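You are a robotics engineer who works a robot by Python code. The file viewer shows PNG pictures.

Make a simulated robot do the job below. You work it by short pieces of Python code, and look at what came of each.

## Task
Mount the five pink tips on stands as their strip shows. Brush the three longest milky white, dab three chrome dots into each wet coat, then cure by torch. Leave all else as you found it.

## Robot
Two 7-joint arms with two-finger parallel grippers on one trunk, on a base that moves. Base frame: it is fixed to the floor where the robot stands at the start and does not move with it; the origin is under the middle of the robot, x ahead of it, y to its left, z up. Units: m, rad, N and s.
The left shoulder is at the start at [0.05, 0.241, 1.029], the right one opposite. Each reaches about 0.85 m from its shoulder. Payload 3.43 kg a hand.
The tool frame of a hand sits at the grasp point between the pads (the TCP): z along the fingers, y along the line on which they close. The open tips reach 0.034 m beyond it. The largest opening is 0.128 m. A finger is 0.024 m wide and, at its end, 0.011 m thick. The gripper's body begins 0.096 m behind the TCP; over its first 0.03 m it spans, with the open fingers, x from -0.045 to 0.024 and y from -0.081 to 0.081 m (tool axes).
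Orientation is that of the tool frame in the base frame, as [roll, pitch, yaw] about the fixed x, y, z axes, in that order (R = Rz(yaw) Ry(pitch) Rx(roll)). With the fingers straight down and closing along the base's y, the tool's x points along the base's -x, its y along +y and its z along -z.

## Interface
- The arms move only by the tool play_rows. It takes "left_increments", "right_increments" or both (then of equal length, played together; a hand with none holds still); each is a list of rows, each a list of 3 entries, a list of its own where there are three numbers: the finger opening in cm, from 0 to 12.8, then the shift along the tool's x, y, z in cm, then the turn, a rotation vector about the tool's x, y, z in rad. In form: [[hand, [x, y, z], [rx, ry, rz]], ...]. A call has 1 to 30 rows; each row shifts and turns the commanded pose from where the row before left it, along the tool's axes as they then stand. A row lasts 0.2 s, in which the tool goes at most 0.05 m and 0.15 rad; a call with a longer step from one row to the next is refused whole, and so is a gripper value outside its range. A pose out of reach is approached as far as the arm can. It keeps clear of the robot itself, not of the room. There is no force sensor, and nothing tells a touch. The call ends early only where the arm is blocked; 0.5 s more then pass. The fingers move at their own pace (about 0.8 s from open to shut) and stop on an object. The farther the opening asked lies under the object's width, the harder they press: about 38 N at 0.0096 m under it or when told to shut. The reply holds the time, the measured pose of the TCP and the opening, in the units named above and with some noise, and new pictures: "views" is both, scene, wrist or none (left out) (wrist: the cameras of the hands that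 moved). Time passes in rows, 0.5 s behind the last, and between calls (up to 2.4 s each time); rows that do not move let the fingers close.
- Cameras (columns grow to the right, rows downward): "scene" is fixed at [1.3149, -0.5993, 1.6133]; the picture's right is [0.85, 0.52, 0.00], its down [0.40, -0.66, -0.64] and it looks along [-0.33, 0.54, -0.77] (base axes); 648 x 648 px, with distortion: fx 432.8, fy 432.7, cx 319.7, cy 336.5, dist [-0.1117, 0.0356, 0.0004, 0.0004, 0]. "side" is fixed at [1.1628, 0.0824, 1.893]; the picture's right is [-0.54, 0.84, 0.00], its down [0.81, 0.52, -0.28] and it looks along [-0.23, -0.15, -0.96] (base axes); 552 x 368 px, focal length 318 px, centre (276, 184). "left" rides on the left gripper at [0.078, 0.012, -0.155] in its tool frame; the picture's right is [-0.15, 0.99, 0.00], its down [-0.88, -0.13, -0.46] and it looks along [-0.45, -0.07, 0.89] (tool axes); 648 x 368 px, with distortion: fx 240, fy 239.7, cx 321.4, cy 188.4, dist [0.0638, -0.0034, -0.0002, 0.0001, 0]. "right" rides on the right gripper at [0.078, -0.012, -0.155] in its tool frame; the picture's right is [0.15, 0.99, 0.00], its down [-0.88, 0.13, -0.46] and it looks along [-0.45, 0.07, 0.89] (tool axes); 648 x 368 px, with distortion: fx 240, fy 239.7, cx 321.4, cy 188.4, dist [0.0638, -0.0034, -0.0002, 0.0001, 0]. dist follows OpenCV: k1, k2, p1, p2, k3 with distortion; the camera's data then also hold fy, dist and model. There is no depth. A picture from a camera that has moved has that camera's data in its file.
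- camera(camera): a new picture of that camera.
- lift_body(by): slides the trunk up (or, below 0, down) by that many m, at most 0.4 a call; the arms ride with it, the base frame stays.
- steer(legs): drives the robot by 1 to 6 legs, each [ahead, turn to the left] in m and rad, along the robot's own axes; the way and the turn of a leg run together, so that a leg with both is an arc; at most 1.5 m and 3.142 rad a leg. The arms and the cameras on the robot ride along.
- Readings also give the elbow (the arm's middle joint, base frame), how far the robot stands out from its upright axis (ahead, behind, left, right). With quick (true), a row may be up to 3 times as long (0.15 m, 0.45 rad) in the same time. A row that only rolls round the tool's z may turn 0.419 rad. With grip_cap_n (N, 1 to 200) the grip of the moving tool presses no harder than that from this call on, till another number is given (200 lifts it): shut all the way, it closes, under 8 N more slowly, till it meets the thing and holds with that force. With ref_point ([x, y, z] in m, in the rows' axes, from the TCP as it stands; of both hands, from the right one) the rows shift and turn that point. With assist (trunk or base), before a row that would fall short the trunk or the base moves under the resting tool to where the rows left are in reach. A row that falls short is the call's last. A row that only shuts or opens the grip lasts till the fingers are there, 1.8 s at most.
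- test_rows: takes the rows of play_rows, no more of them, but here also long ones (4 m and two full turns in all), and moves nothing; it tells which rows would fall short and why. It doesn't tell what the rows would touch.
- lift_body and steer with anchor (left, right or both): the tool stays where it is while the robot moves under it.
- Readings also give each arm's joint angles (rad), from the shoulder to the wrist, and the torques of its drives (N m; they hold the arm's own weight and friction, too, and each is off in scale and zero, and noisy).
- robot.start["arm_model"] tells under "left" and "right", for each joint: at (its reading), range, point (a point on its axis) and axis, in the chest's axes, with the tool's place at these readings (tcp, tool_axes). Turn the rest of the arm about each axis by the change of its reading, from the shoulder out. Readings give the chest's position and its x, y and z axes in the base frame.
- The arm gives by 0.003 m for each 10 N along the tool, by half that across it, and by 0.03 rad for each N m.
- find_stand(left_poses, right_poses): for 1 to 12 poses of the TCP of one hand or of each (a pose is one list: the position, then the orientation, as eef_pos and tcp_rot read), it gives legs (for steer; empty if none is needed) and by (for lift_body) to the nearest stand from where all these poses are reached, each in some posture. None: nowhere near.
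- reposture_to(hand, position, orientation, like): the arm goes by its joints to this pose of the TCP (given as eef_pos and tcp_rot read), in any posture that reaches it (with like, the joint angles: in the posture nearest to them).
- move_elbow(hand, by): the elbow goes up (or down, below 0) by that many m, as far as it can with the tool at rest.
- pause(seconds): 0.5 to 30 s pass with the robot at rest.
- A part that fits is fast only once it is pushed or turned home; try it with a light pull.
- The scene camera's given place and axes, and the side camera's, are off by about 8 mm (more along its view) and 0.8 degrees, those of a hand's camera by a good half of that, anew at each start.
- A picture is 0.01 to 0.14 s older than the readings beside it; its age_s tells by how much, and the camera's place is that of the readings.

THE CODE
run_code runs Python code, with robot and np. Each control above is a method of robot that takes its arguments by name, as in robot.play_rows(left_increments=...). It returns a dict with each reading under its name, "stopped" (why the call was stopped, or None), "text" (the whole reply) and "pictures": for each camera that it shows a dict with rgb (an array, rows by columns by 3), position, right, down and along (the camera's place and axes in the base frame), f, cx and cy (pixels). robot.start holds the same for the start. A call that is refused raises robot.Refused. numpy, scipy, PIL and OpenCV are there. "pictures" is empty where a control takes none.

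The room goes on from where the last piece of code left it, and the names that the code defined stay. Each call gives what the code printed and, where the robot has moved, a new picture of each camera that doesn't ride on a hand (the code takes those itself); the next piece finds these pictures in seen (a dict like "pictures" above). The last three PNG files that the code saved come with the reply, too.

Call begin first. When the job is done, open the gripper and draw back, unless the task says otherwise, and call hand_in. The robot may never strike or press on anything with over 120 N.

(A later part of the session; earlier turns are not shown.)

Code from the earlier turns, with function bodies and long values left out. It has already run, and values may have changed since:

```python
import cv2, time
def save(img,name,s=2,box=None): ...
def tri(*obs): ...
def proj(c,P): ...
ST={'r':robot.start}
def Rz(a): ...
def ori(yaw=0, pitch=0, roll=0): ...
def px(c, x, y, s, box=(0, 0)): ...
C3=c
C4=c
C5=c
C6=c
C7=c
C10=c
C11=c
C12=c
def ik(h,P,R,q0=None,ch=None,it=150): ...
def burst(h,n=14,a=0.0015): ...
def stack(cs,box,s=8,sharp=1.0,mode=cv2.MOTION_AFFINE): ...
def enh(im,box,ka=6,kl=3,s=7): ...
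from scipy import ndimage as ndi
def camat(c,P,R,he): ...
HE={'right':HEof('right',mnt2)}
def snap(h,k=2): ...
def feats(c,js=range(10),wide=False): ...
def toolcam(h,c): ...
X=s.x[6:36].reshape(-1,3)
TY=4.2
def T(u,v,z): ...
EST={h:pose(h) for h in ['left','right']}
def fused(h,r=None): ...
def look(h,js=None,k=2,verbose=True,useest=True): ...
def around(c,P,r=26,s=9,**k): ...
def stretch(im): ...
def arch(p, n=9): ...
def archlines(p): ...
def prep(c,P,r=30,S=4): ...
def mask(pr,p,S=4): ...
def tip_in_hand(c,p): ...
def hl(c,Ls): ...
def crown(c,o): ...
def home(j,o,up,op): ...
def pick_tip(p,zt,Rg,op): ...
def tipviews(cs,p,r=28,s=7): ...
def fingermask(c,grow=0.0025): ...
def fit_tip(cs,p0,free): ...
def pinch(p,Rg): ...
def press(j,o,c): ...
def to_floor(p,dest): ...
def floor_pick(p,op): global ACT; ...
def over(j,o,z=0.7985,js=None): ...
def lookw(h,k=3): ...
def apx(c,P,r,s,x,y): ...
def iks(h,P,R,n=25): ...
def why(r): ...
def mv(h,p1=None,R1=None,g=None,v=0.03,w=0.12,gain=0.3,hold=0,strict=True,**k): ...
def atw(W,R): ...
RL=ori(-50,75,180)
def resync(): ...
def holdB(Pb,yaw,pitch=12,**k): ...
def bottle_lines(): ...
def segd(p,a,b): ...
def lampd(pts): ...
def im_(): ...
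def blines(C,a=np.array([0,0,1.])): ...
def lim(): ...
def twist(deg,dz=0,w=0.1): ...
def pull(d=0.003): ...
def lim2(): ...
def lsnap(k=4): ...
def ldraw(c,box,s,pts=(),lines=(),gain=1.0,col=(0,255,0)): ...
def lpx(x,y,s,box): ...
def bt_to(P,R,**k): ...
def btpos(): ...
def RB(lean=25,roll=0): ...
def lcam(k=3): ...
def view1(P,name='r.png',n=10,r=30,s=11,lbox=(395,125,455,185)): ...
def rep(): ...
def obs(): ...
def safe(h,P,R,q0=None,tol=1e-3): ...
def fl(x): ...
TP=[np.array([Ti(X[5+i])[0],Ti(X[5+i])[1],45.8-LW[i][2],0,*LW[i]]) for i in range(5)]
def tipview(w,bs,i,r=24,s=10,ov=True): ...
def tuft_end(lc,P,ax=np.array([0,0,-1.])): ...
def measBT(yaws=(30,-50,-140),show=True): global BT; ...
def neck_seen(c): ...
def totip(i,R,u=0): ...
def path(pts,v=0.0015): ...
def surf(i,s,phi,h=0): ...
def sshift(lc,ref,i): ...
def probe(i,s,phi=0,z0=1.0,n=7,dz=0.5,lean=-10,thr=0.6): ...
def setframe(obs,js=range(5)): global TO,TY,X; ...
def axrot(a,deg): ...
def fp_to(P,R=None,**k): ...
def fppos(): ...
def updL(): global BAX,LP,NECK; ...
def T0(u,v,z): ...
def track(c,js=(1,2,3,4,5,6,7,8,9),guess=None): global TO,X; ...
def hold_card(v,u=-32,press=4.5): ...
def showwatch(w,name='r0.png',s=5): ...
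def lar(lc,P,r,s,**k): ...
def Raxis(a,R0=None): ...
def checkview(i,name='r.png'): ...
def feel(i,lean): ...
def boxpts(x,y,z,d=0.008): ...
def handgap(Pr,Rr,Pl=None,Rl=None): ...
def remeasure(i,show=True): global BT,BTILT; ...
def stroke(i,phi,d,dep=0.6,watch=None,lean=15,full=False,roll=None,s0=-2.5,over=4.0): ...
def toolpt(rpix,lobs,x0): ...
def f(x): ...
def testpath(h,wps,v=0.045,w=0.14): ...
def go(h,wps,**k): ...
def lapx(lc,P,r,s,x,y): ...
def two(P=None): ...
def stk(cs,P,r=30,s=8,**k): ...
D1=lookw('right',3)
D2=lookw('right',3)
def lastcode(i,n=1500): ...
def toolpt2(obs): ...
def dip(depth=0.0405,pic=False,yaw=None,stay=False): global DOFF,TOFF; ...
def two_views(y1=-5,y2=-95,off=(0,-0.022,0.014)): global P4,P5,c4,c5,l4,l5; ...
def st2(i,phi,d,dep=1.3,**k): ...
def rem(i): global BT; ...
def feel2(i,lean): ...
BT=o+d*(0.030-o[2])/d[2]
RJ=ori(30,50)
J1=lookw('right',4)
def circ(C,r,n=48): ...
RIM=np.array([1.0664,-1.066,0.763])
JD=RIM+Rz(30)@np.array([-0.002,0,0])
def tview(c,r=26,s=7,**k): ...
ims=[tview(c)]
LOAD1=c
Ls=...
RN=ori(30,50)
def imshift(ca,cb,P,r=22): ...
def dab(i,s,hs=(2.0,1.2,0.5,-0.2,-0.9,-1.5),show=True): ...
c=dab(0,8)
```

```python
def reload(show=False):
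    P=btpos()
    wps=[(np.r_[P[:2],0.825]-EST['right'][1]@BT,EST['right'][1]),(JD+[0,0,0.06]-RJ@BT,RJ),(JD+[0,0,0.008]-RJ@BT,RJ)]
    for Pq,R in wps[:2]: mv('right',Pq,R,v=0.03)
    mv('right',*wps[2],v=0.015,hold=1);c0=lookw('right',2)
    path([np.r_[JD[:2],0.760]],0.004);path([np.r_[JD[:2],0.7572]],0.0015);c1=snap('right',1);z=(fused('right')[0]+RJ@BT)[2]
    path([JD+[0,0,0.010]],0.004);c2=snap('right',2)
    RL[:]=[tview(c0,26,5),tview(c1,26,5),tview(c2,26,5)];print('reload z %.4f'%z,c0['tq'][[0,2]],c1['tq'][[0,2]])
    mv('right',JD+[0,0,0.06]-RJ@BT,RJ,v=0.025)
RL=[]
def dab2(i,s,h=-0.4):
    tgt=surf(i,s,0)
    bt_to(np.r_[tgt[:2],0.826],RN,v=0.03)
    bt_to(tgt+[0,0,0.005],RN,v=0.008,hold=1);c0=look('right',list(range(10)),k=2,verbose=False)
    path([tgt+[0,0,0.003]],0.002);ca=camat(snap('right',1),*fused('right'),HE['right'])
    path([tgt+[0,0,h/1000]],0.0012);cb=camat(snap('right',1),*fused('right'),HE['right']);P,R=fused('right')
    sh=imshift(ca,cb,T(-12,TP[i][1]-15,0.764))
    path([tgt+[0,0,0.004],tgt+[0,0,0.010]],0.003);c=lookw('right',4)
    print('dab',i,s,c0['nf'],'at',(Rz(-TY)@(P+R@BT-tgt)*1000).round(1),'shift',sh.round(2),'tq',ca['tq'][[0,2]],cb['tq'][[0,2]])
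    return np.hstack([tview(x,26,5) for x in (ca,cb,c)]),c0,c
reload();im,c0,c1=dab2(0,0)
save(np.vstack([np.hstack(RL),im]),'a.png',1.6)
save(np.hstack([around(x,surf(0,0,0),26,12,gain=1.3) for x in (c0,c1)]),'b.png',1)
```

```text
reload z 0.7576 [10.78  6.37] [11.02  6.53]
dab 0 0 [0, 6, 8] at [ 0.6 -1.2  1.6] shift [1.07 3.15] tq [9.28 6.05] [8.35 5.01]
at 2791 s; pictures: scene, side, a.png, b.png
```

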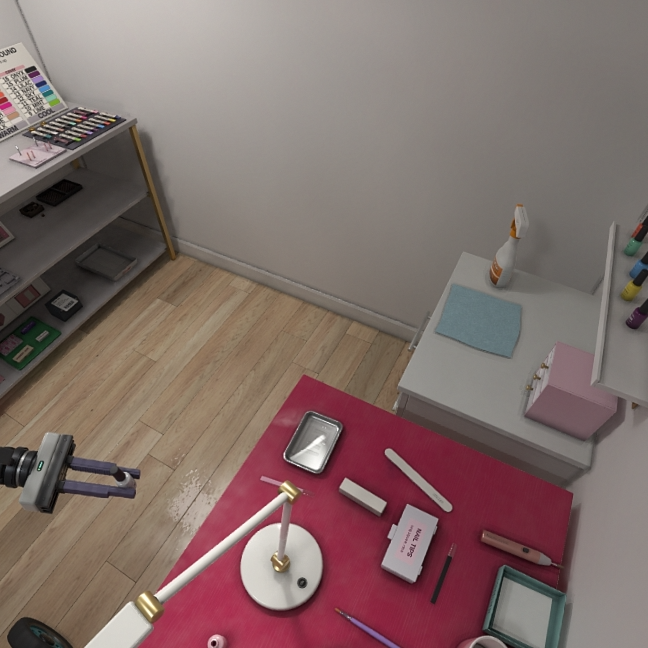

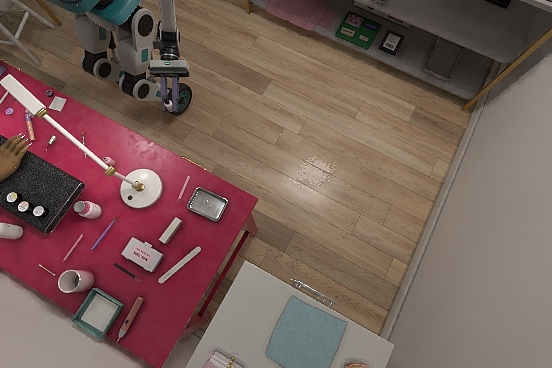

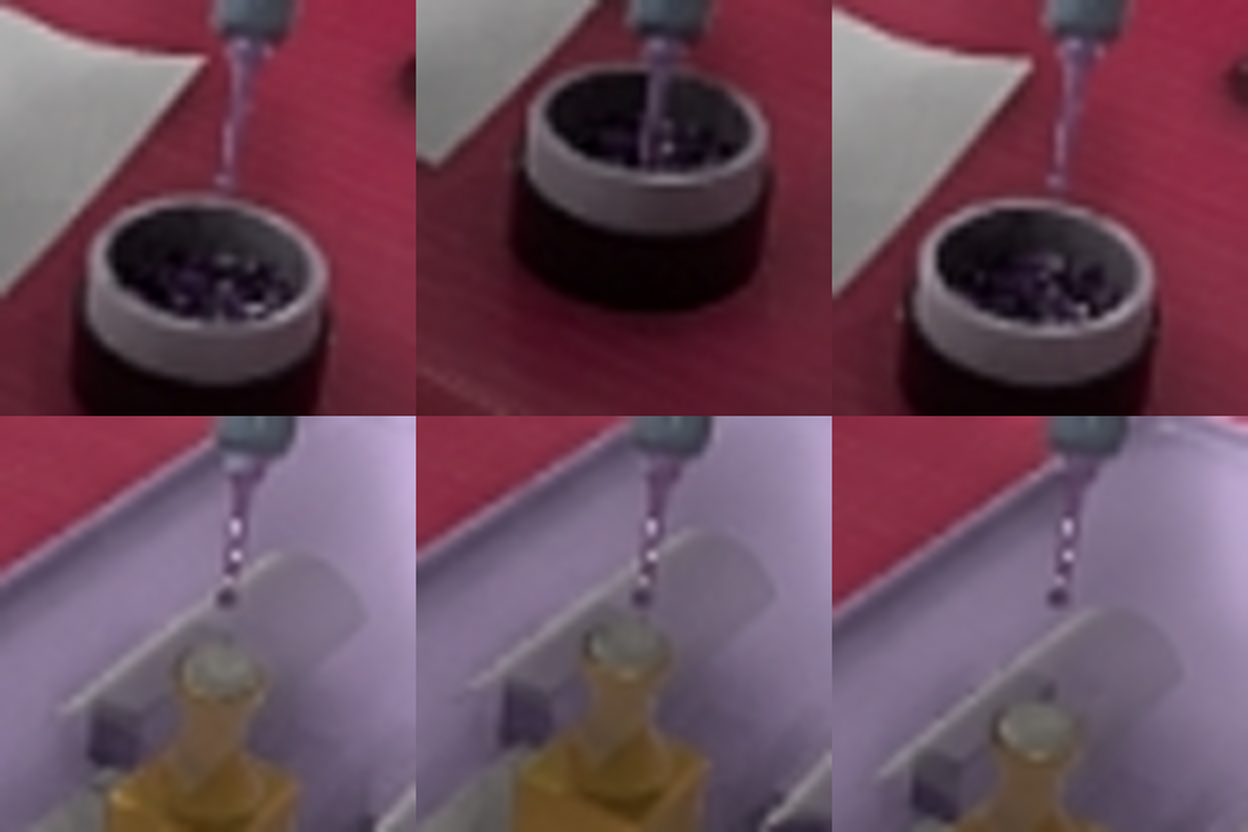

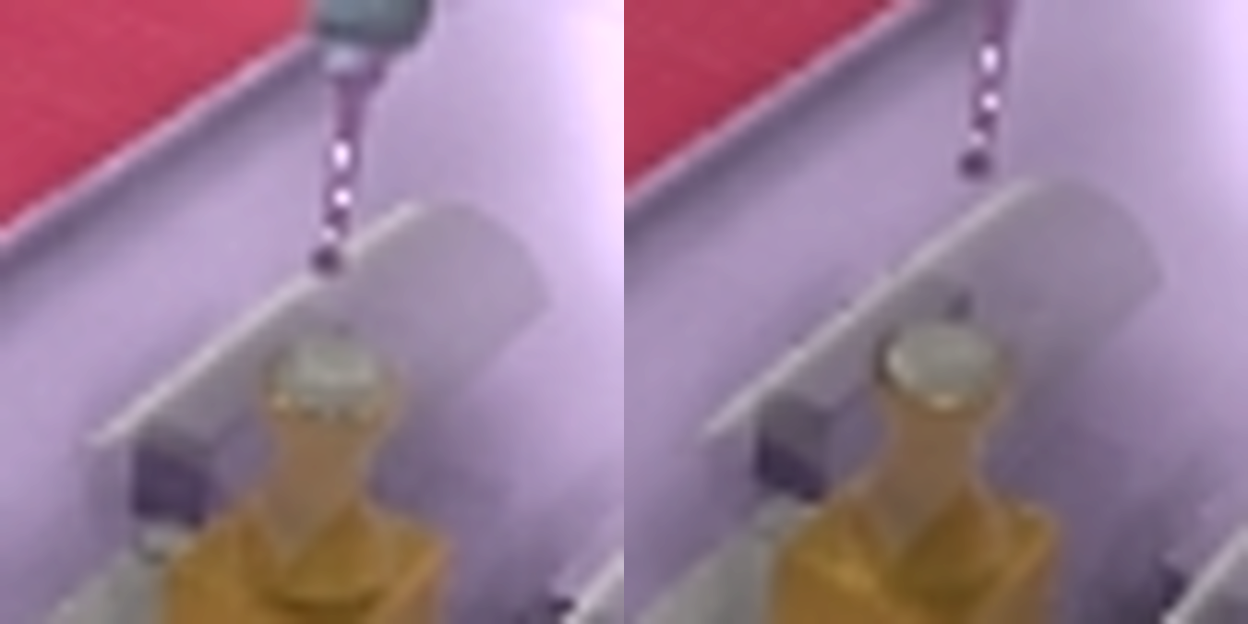

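```python
bt_to(surf(0,0,0,45),RN,v=0.02)
go('right',[(T(45,45,0.89),ori(15,20)),(T(62,45,0.835),ori(TY,0))],v=0.02,hold=1)
c=lookw('right',2)
cs=burst('right',24);c=cs[-1]
u,v=proj(c,T(0,15,0.79));x,y=int(647-u),int(367-v)
A=stack(cs,(x-90,y-40,x+100,min(y+40,367)),8);save(A,'a.png',1)
save(enh(A,(0,0,A.shape[1],A.shape[0]),ka=3,kl=1.5,s=1),'b.png',1)
```

```text
ref [46.4722  3.6875 -0.9062]
at 2806 s; pictures: scene, side, a.png, b.png
```

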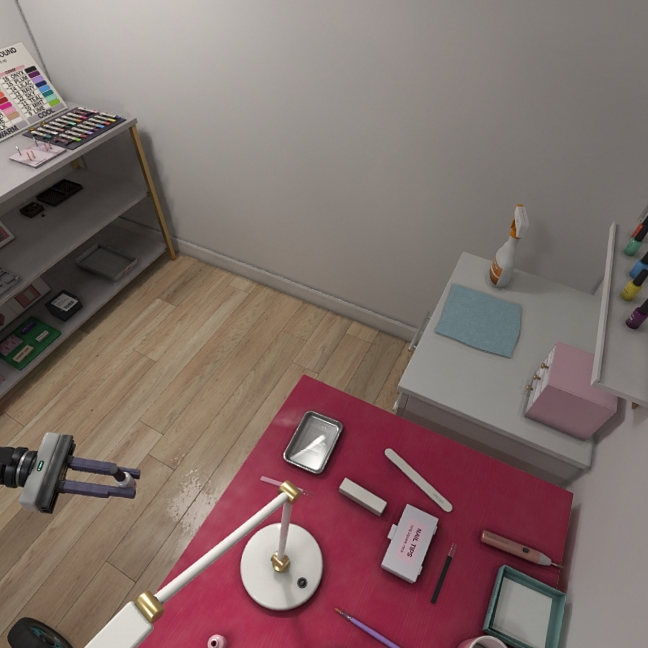

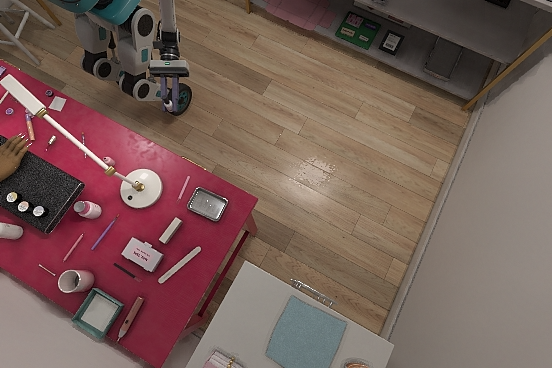

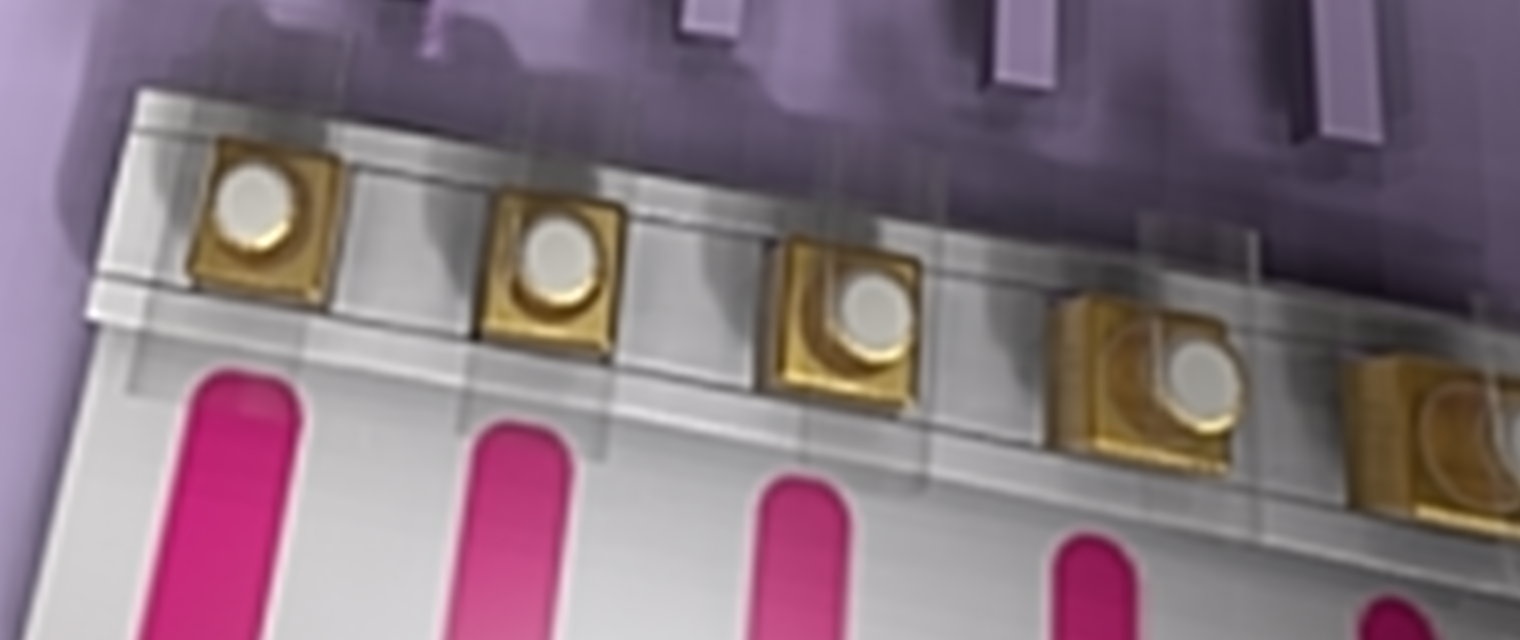

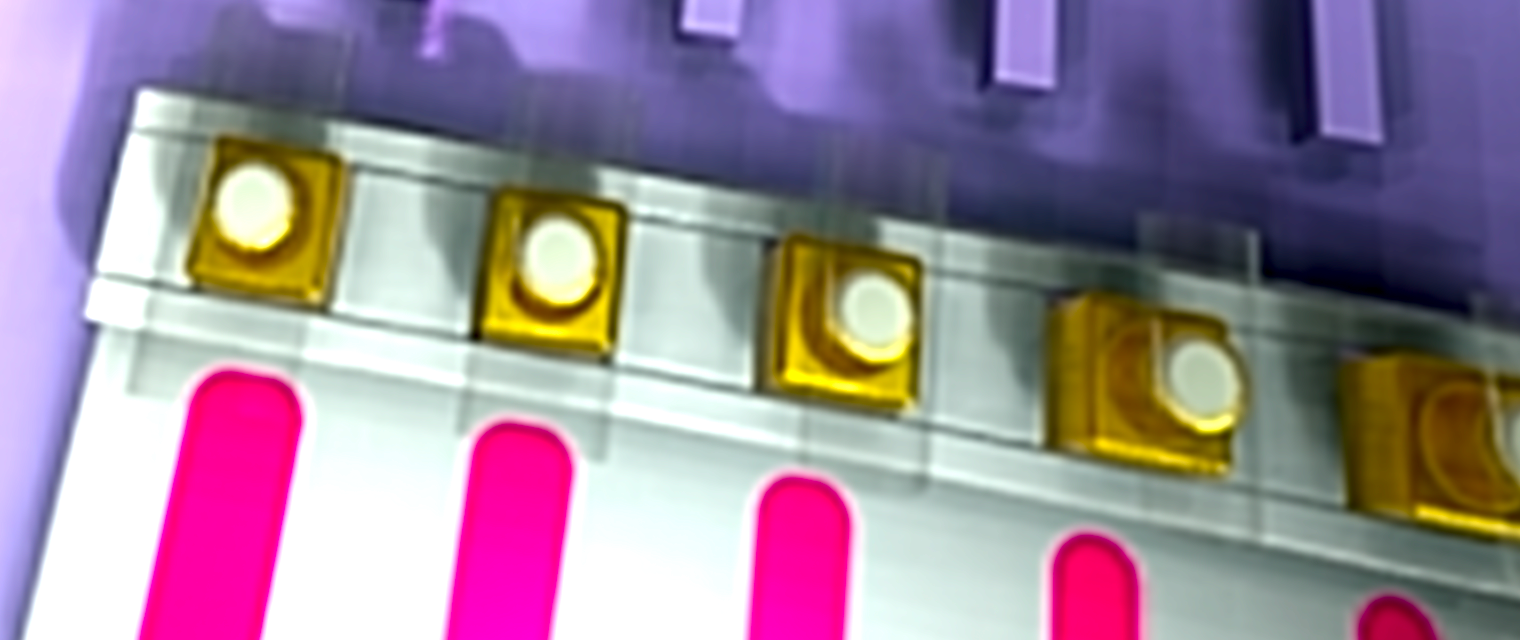

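```python
def pinshot(k=16):
    mv('right',JD+[0,0,0.022]-RJ@BT,RJ,v=0.015,hold=2);return snap('right',k)
go('right',[(T(45,45,0.89),ori(15,20)),(surf(0,0,0,45)-RN@BT,RN),(JD+[0,0,0.06]-RJ@BT,RJ)],v=0.03)
pa=pinshot();reload();pb=pinshot()
def pincol(c):
    t=toolcam('right',c);out=[]
    for x in (0,0.003,0.006,0.009,0.012):
        u,v=proj(t,BT-[x,0,0]);out.append([ndi.map_coordinates(c['rgb'][...,k].astype(float),[[v],[u]],order=1)[0] for k in range(3)])
    return np.round(out)
print(np.hstack([pincol(pa),pincol(pb),pincol(J1)]))
save(np.hstack([around(toolcam('right',x),BT-[0.007,0,0],16,14,gain=1.3) for x in (J1,pa,pb)]),'a.png',1)
```

```text
reload z 0.7569 [11.13  6.23] [10.03  5.59]
[[129.  74.  99. 127.  74.  98. 136.  92. 101.]
 [131.  68.  95. 130.  68.  95. 150.  90. 101.]
 [123.  66.  95. 124.  66.  95. 144.  89.  98.]
 [123.  65.  94. 120.  63.  92. 131.  71.  83.]
 [ 96.  63.  92.  97.  63.  92.  99.  75.  79.]]
at 2824 s; pictures: scene, side, a.png
```

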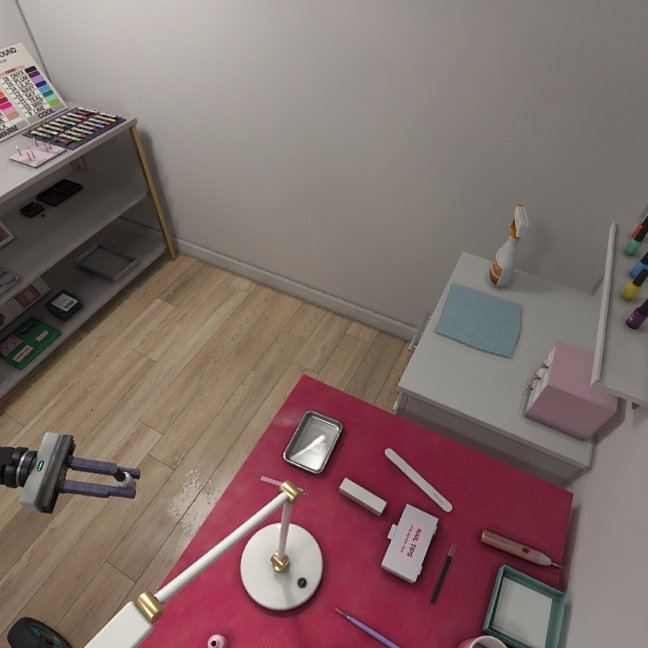

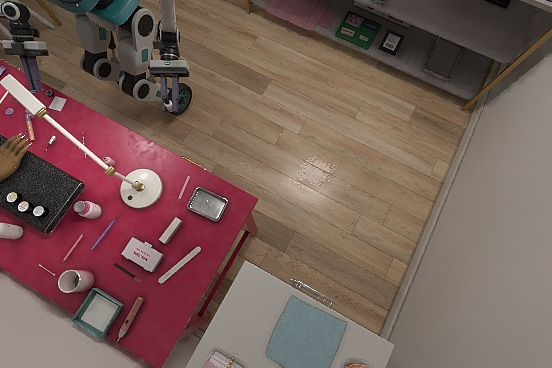

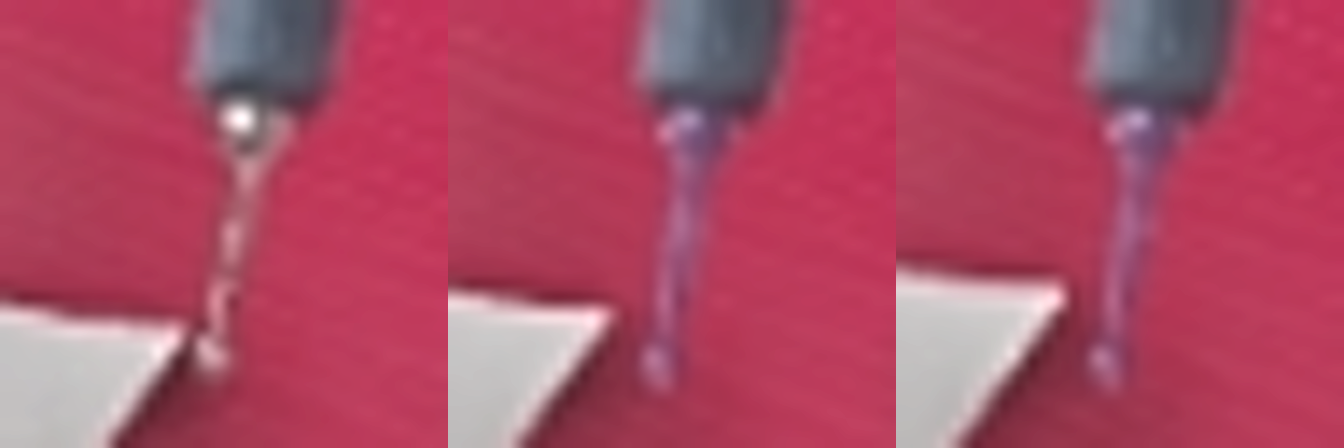

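```python
W1=tri((D1,)+px(D1,817,437,2),(D2,)+px(D2,978,463,2),(J1,)+px(J1,746,541,2));print(W1)
print(tri((D1,)+px(D1,750,421,2),(D2,)+px(D2,890,446,2),(J1,)+px(J1,681,497,2)))
WP=np.array([1.155,-1.075,0.757])
go('right',[(JD+[0,0,0.05]-RJ@BT,RJ),(WP+[0,0,0.03]-RJ@BT,RJ)],v=0.02,hold=1)
c=lookw('right',5);WA=c
save(np.hstack([around(c,WP,45,8,gain=1.3,pts=[WP]),around(D1,WP,45,8,gain=1.3,pts=[WP])]),'a.png',1)
```

```text
(array([ 1.126 , -1.0893,  0.7509]), [0.0004, 0.0003, 0.0003])
(array([ 1.1301, -1.0482,  0.7522]), [0.0007, 0.0025, 0.003])
at 2827 s; pictures: scene, side, a.png
```

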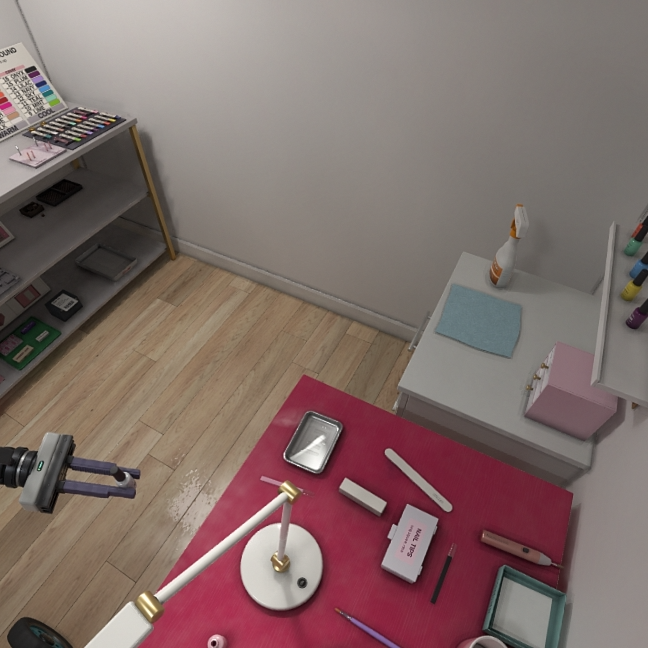

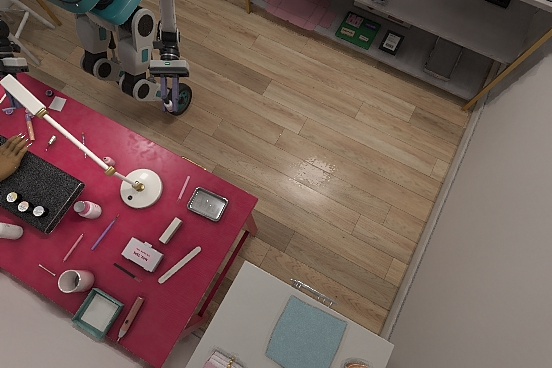

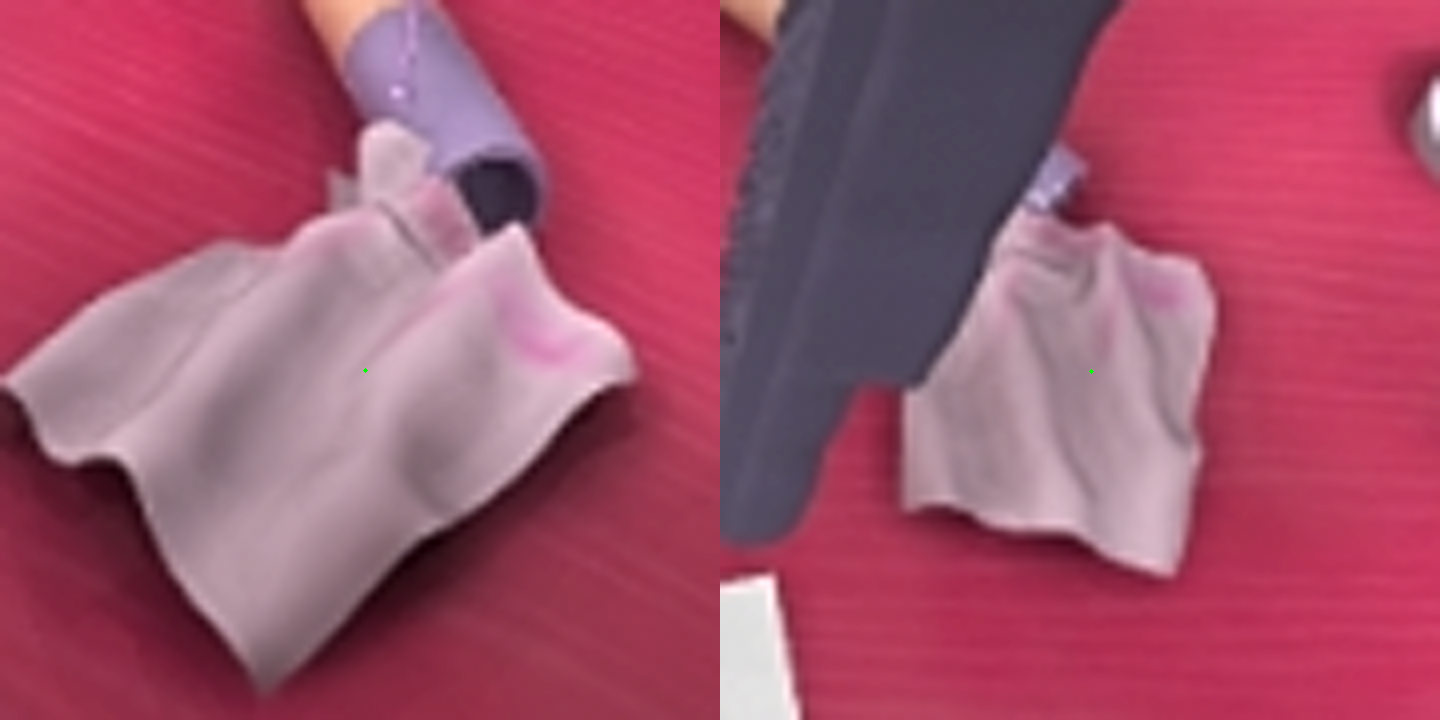

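```python
WP=np.array([1.146,-1.076,0.756])
bt_to(WP+[0,0,0.014],RJ,v=0.008,hold=1);ca=lookw('right',4);ims=[];hit=0
for z in np.arange(0.766,0.7505,-0.0012):
    path([np.r_[WP[:2],z]],0.002);c=snap('right',1);P,R=fused('right');zz=(P+R@BT)[2];print(round(z,4),round(zz,4),c['tq'][[0,2]]);ims.append(tview(c,22,6))
    if zz-z>0.0011 and c['tq'][2]<ca['tq'][2]-0.9: break
path([WP+[0,0,0.014]],0.003);cb=lookw('right',6)
save(np.hstack([around(x,WP,40,9,gain=1.3) for x in (ca,cb)]),'a.png',1)
save(np.hstack(ims[-5:]),'b.png',1)
```

```text
0.766 0.765 [12.47  6.68]
0.7648 0.7648 [12.38  6.62]
0.7636 0.7627 [12.18  6.72]
0.7624 0.7612 [12.37  6.68]
0.7612 0.7597 [12.07  6.81]
0.76 0.7595 [12.61  6.65]
0.7588 0.7579 [12.19  6.56]
0.7576 0.7565 [12.57  6.89]
0.7564 0.7559 [12.23  6.49]
0.7552 0.7544 [12.55  6.54]
0.754 0.7534 [12.61  6.36]
0.7528 0.7521 [12.17  6.64]
0.7516 0.7513 [12.23  6.69]
at 2844 s; pictures: scene, side, a.png, b.png
```

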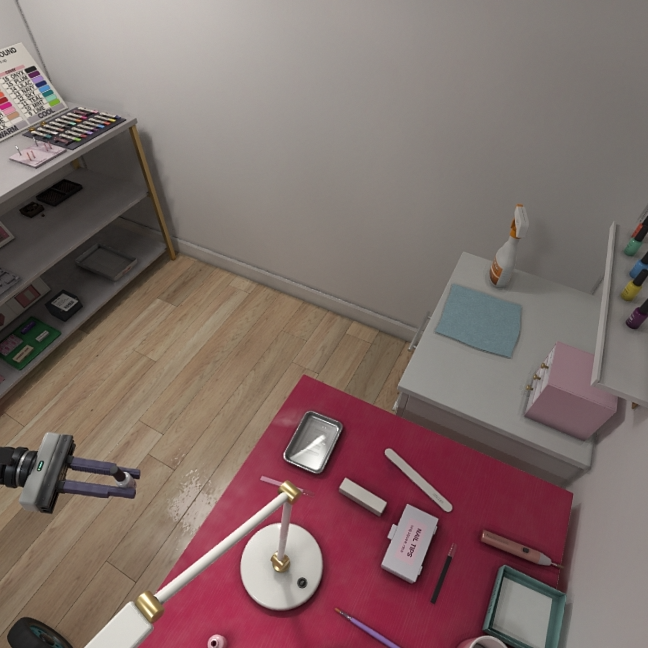

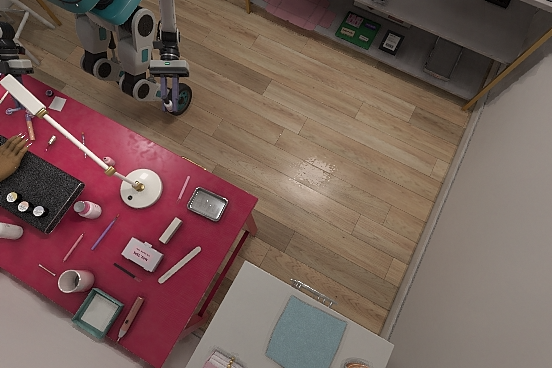

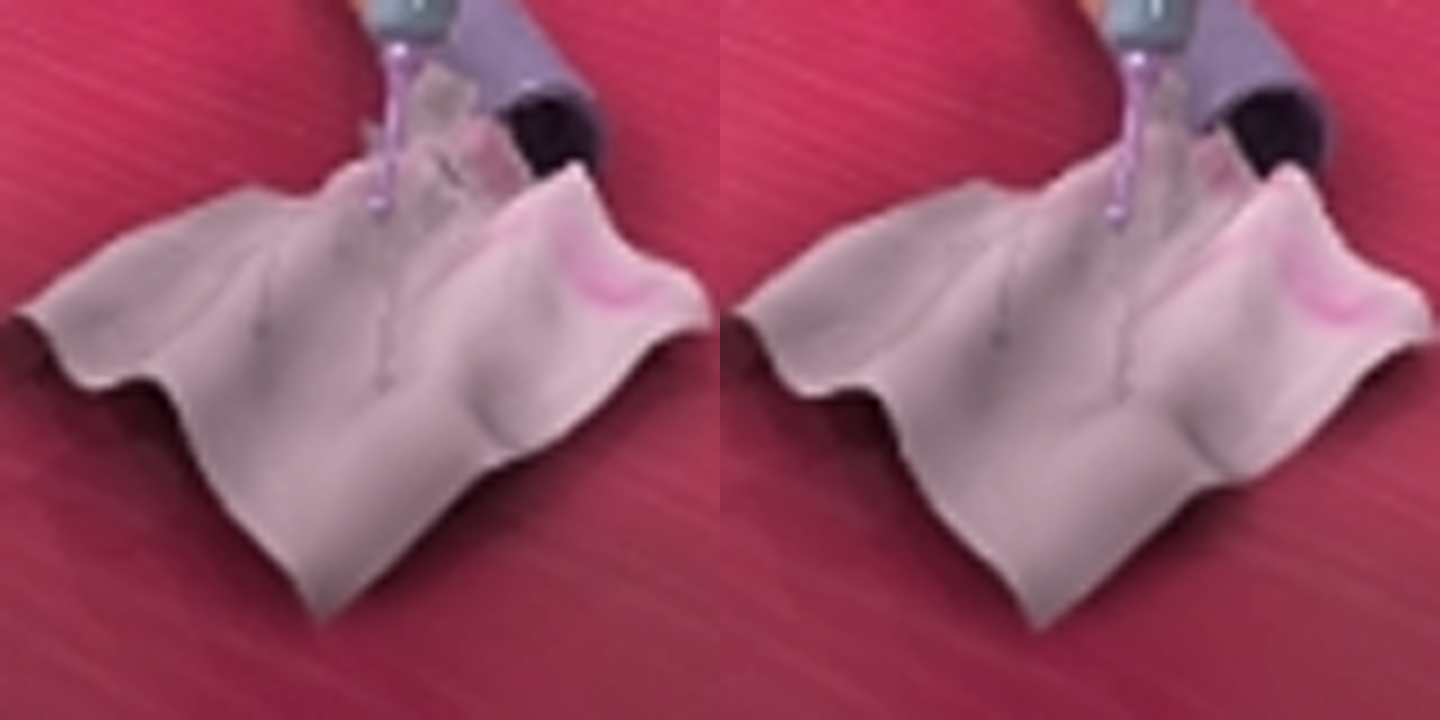

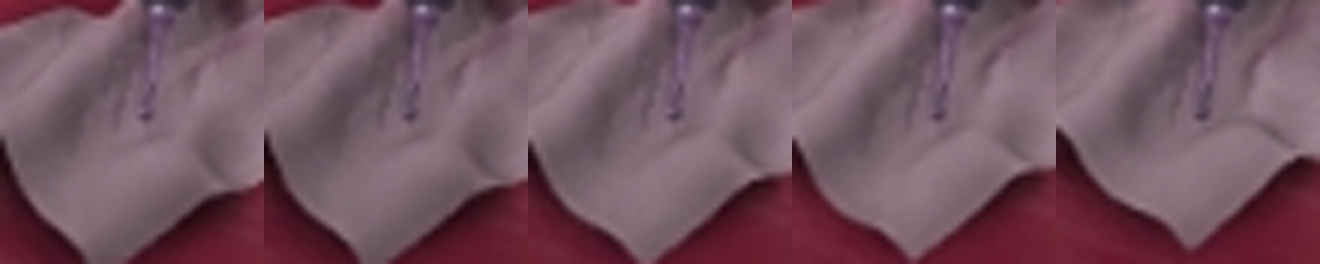

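```python
path([np.r_[WP[:2],0.753]],0.003)
for z in np.arange(0.7515,0.7465,-0.0009):
    path([np.r_[WP[:2],z]],0.002);c=snap('right',1);P,R=fused('right');zz=(P+R@BT)[2];print(round(z,4),round(zz,4),c['tq'][[0,2]])
    if c['tq'][2]<ca['tq'][2]-0.8: break
path([WP+[0,0,0.014]],0.003);cb=lookw('right',8)
bt_to(WP+[0.01,0.012,0.03],RJ,v=0.01,hold=1);cc=lookw('right',8)
save(np.hstack([around(x,WP,36,10,gain=1.3) for x in (cb,cc)]),'a.png',1)
```

```text
0.7515 0.7512 [12.54  6.64]
0.7506 0.7509 [11.64  5.94]
0.7497 0.7506 [10.95  5.64]
at 2853 s; pictures: scene, side, a.png
```

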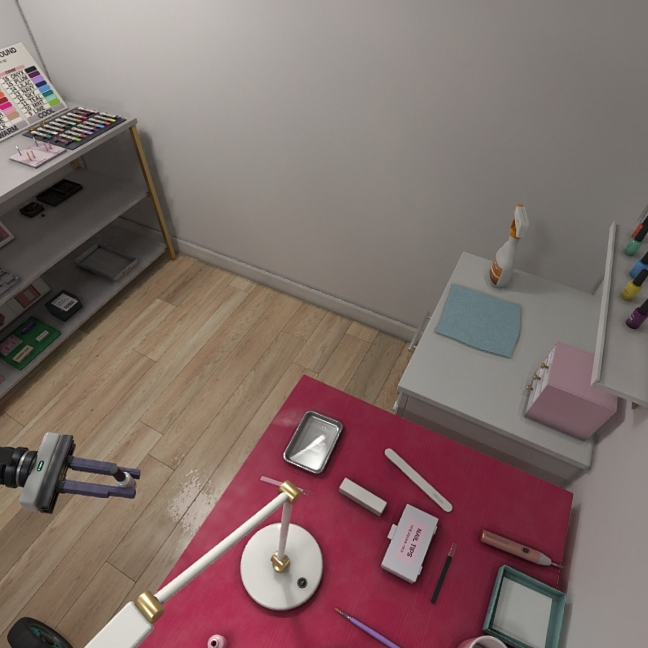

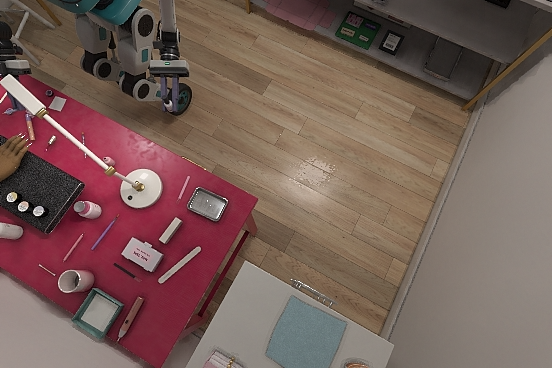

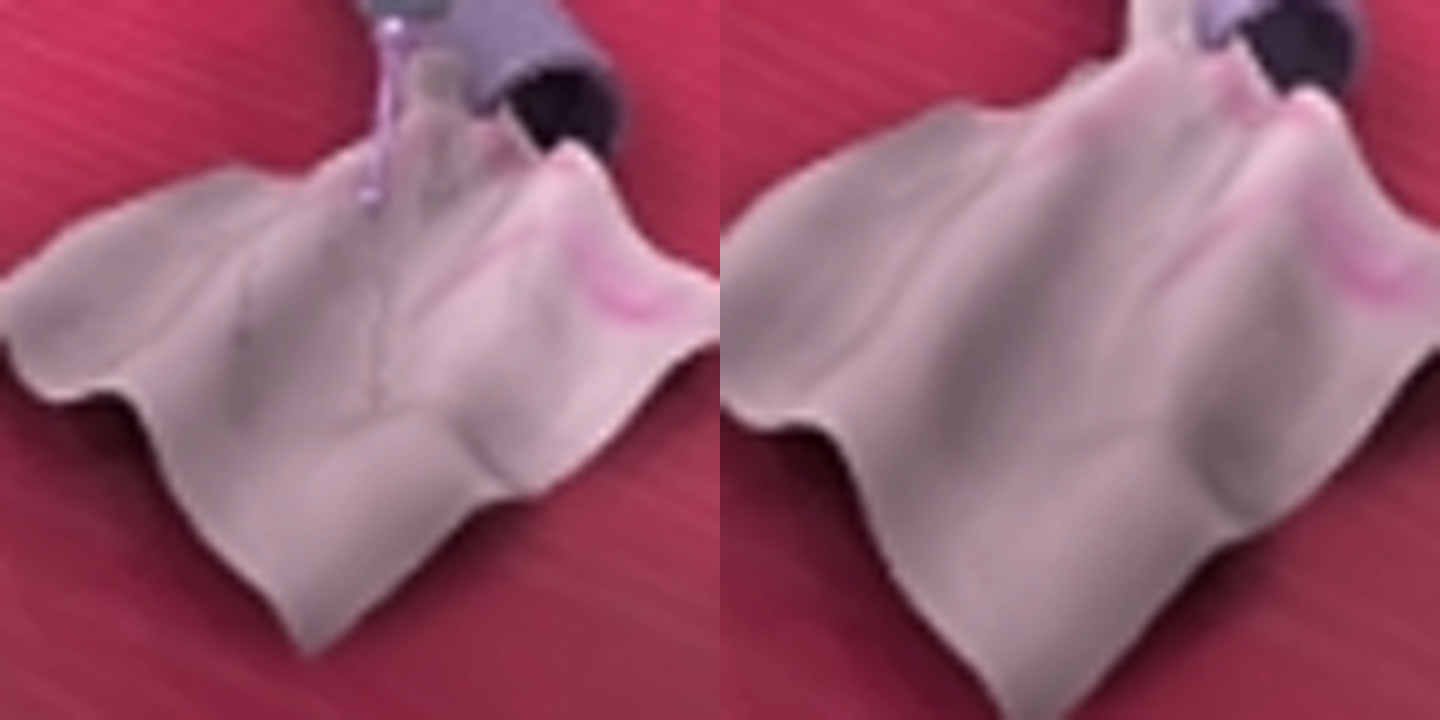

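```python
bt_to(WP+[0,0,0.07],RJ,v=0.02)
m=np.mean([robot.camera(camera='scene')['pictures']['scene']['rgb'] for i in range(10)],0).astype(np.uint8)
save(m,'a.png',9,(0,90,145,190))
def up(c): return np.ascontiguousarray(c['rgb'][::-1,::-1] if c['down'][2]>0 else c['rgb'])
save(np.vstack([np.hstack([up(C4),up(C5)]),np.hstack([up(C6),up(C7)])]),'b.png',1.3)
save(np.vstack([np.hstack([up(C10),up(C11)]),np.hstack([up(C12),up(C3)])]),'c.png',1.3)
```

```text
at 2854 s; pictures: scene, side, a.png, b.png, c.png
```

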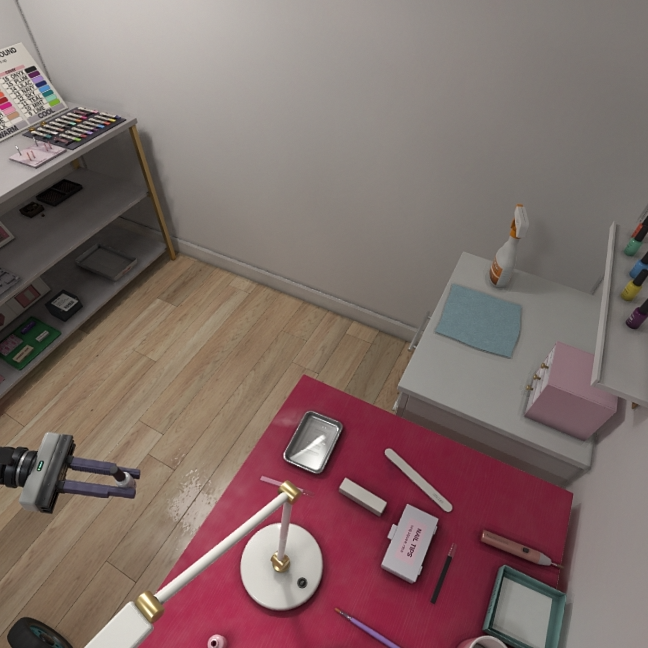

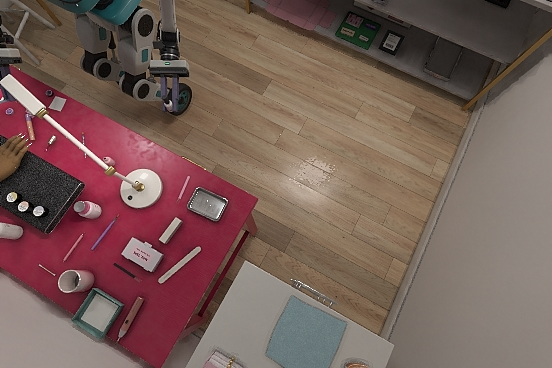

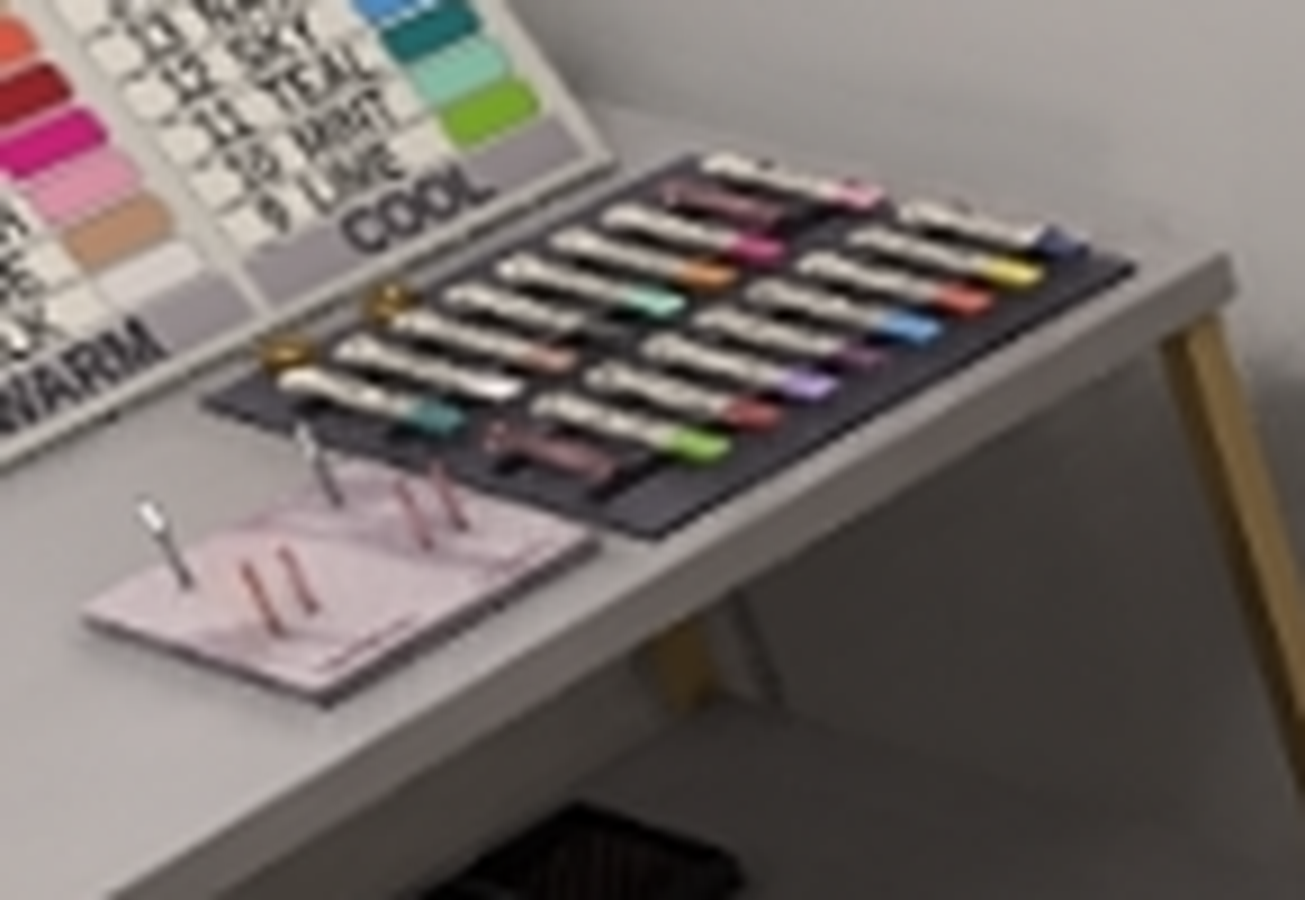

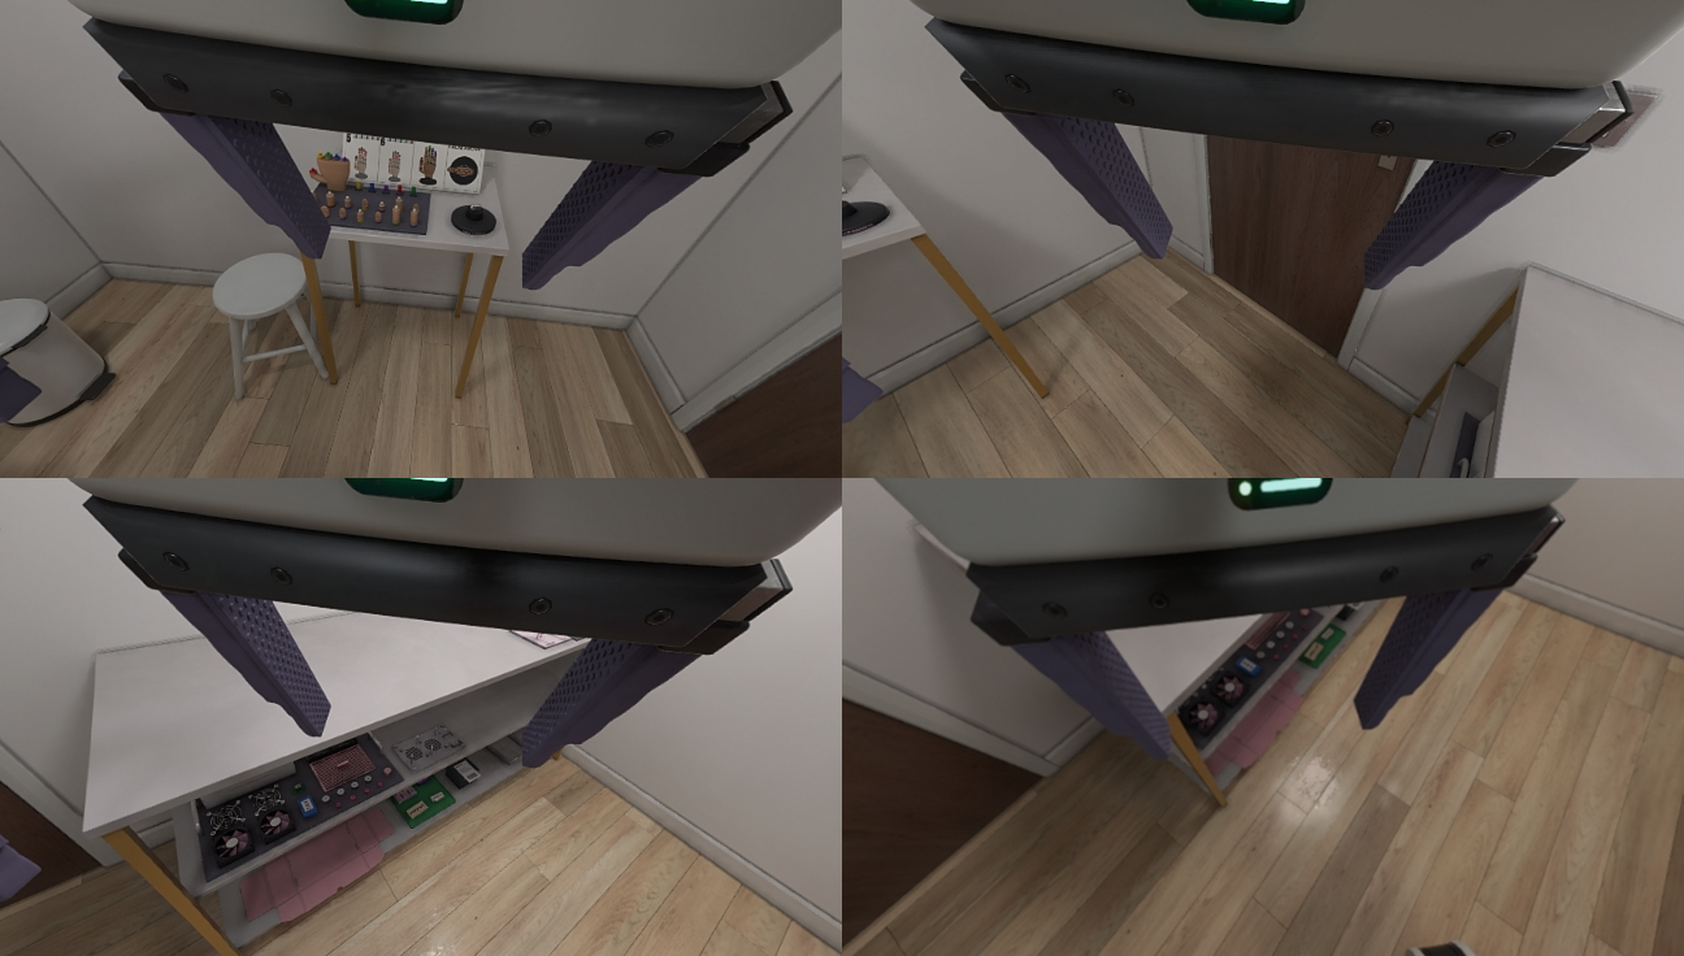

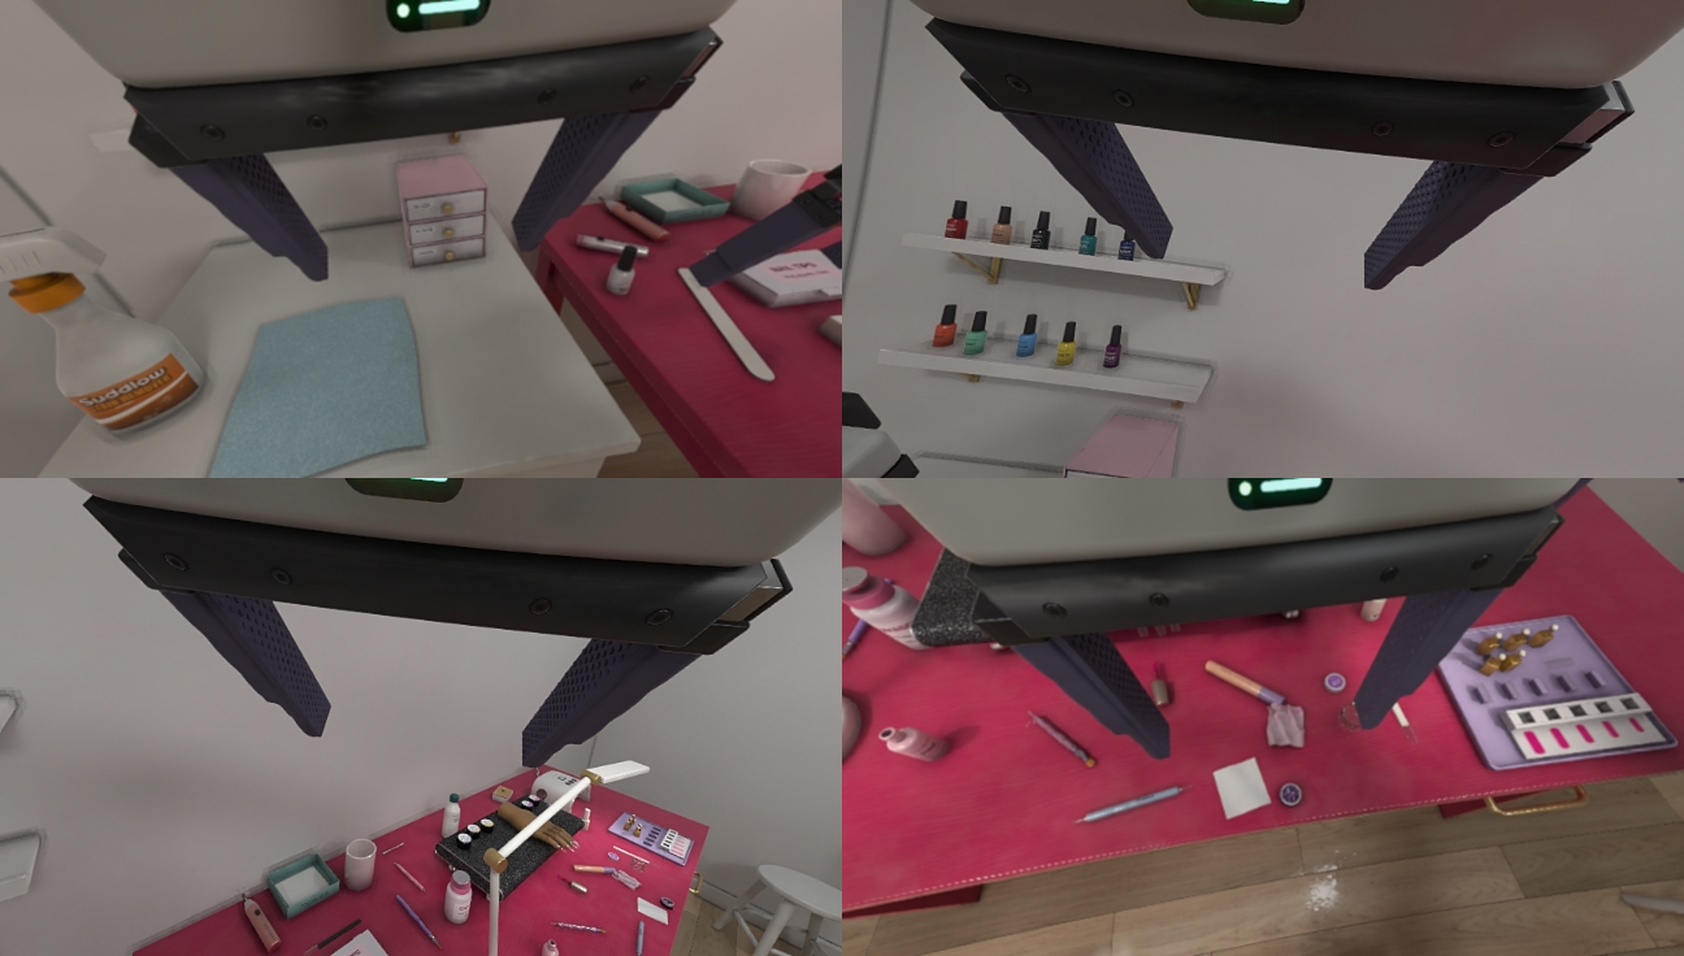

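```python
RV=ori(-50,72);PV=T(22,25,0.815)-RV@BT
q=np.array(ST['r']['right_joint angles'])
wps=[(np.array([1.14,-1.25,0.92]),ori(0,45)),(PV+[0,0,0.06],ori(-40,62)),(PV+[0,0,0.02],RV),(PV,RV)]
for P,R in wps:
    q,e,pts=ik('right',P,R,q);print(q.round(2),round(e,4),'cam',(P+R@HE['right'][0]).round(3),'elbow',pts[3].round(2),'wrist',pts[5].round(2))
print(testpath('right',wps))
```

```text
[ 1.59  0.46 -1.75  2.12 -2.41  1.57 -1.36] 0.0 cam [ 0.974 -1.261  0.976] elbow [ 1.   -1.55  1.13] wrist [ 0.97 -1.25  1.09]
[ 1.74  0.33 -2.06  2.   -2.31  1.95 -0.72] 0.0 cam [ 1.011 -1.27   0.932] elbow [ 1.   -1.51  1.17] wrist [ 0.99 -1.24  1.04]
[ 1.71  0.05 -2.3   1.75 -2.14  1.96 -0.46] 0.0 cam [ 1.032 -1.249  0.861] elbow [ 1.01 -1.43  1.16] wrist [ 1.01 -1.2   0.96]
[ 1.67  0.04 -2.33  1.71 -2.16  1.94 -0.44] 0.0 cam [ 1.032 -1.249  0.841] elbow [ 1.01 -1.42  1.15] wrist [ 1.01 -1.2   0.94]
True
at 2854 s; pictures: scene, side
```

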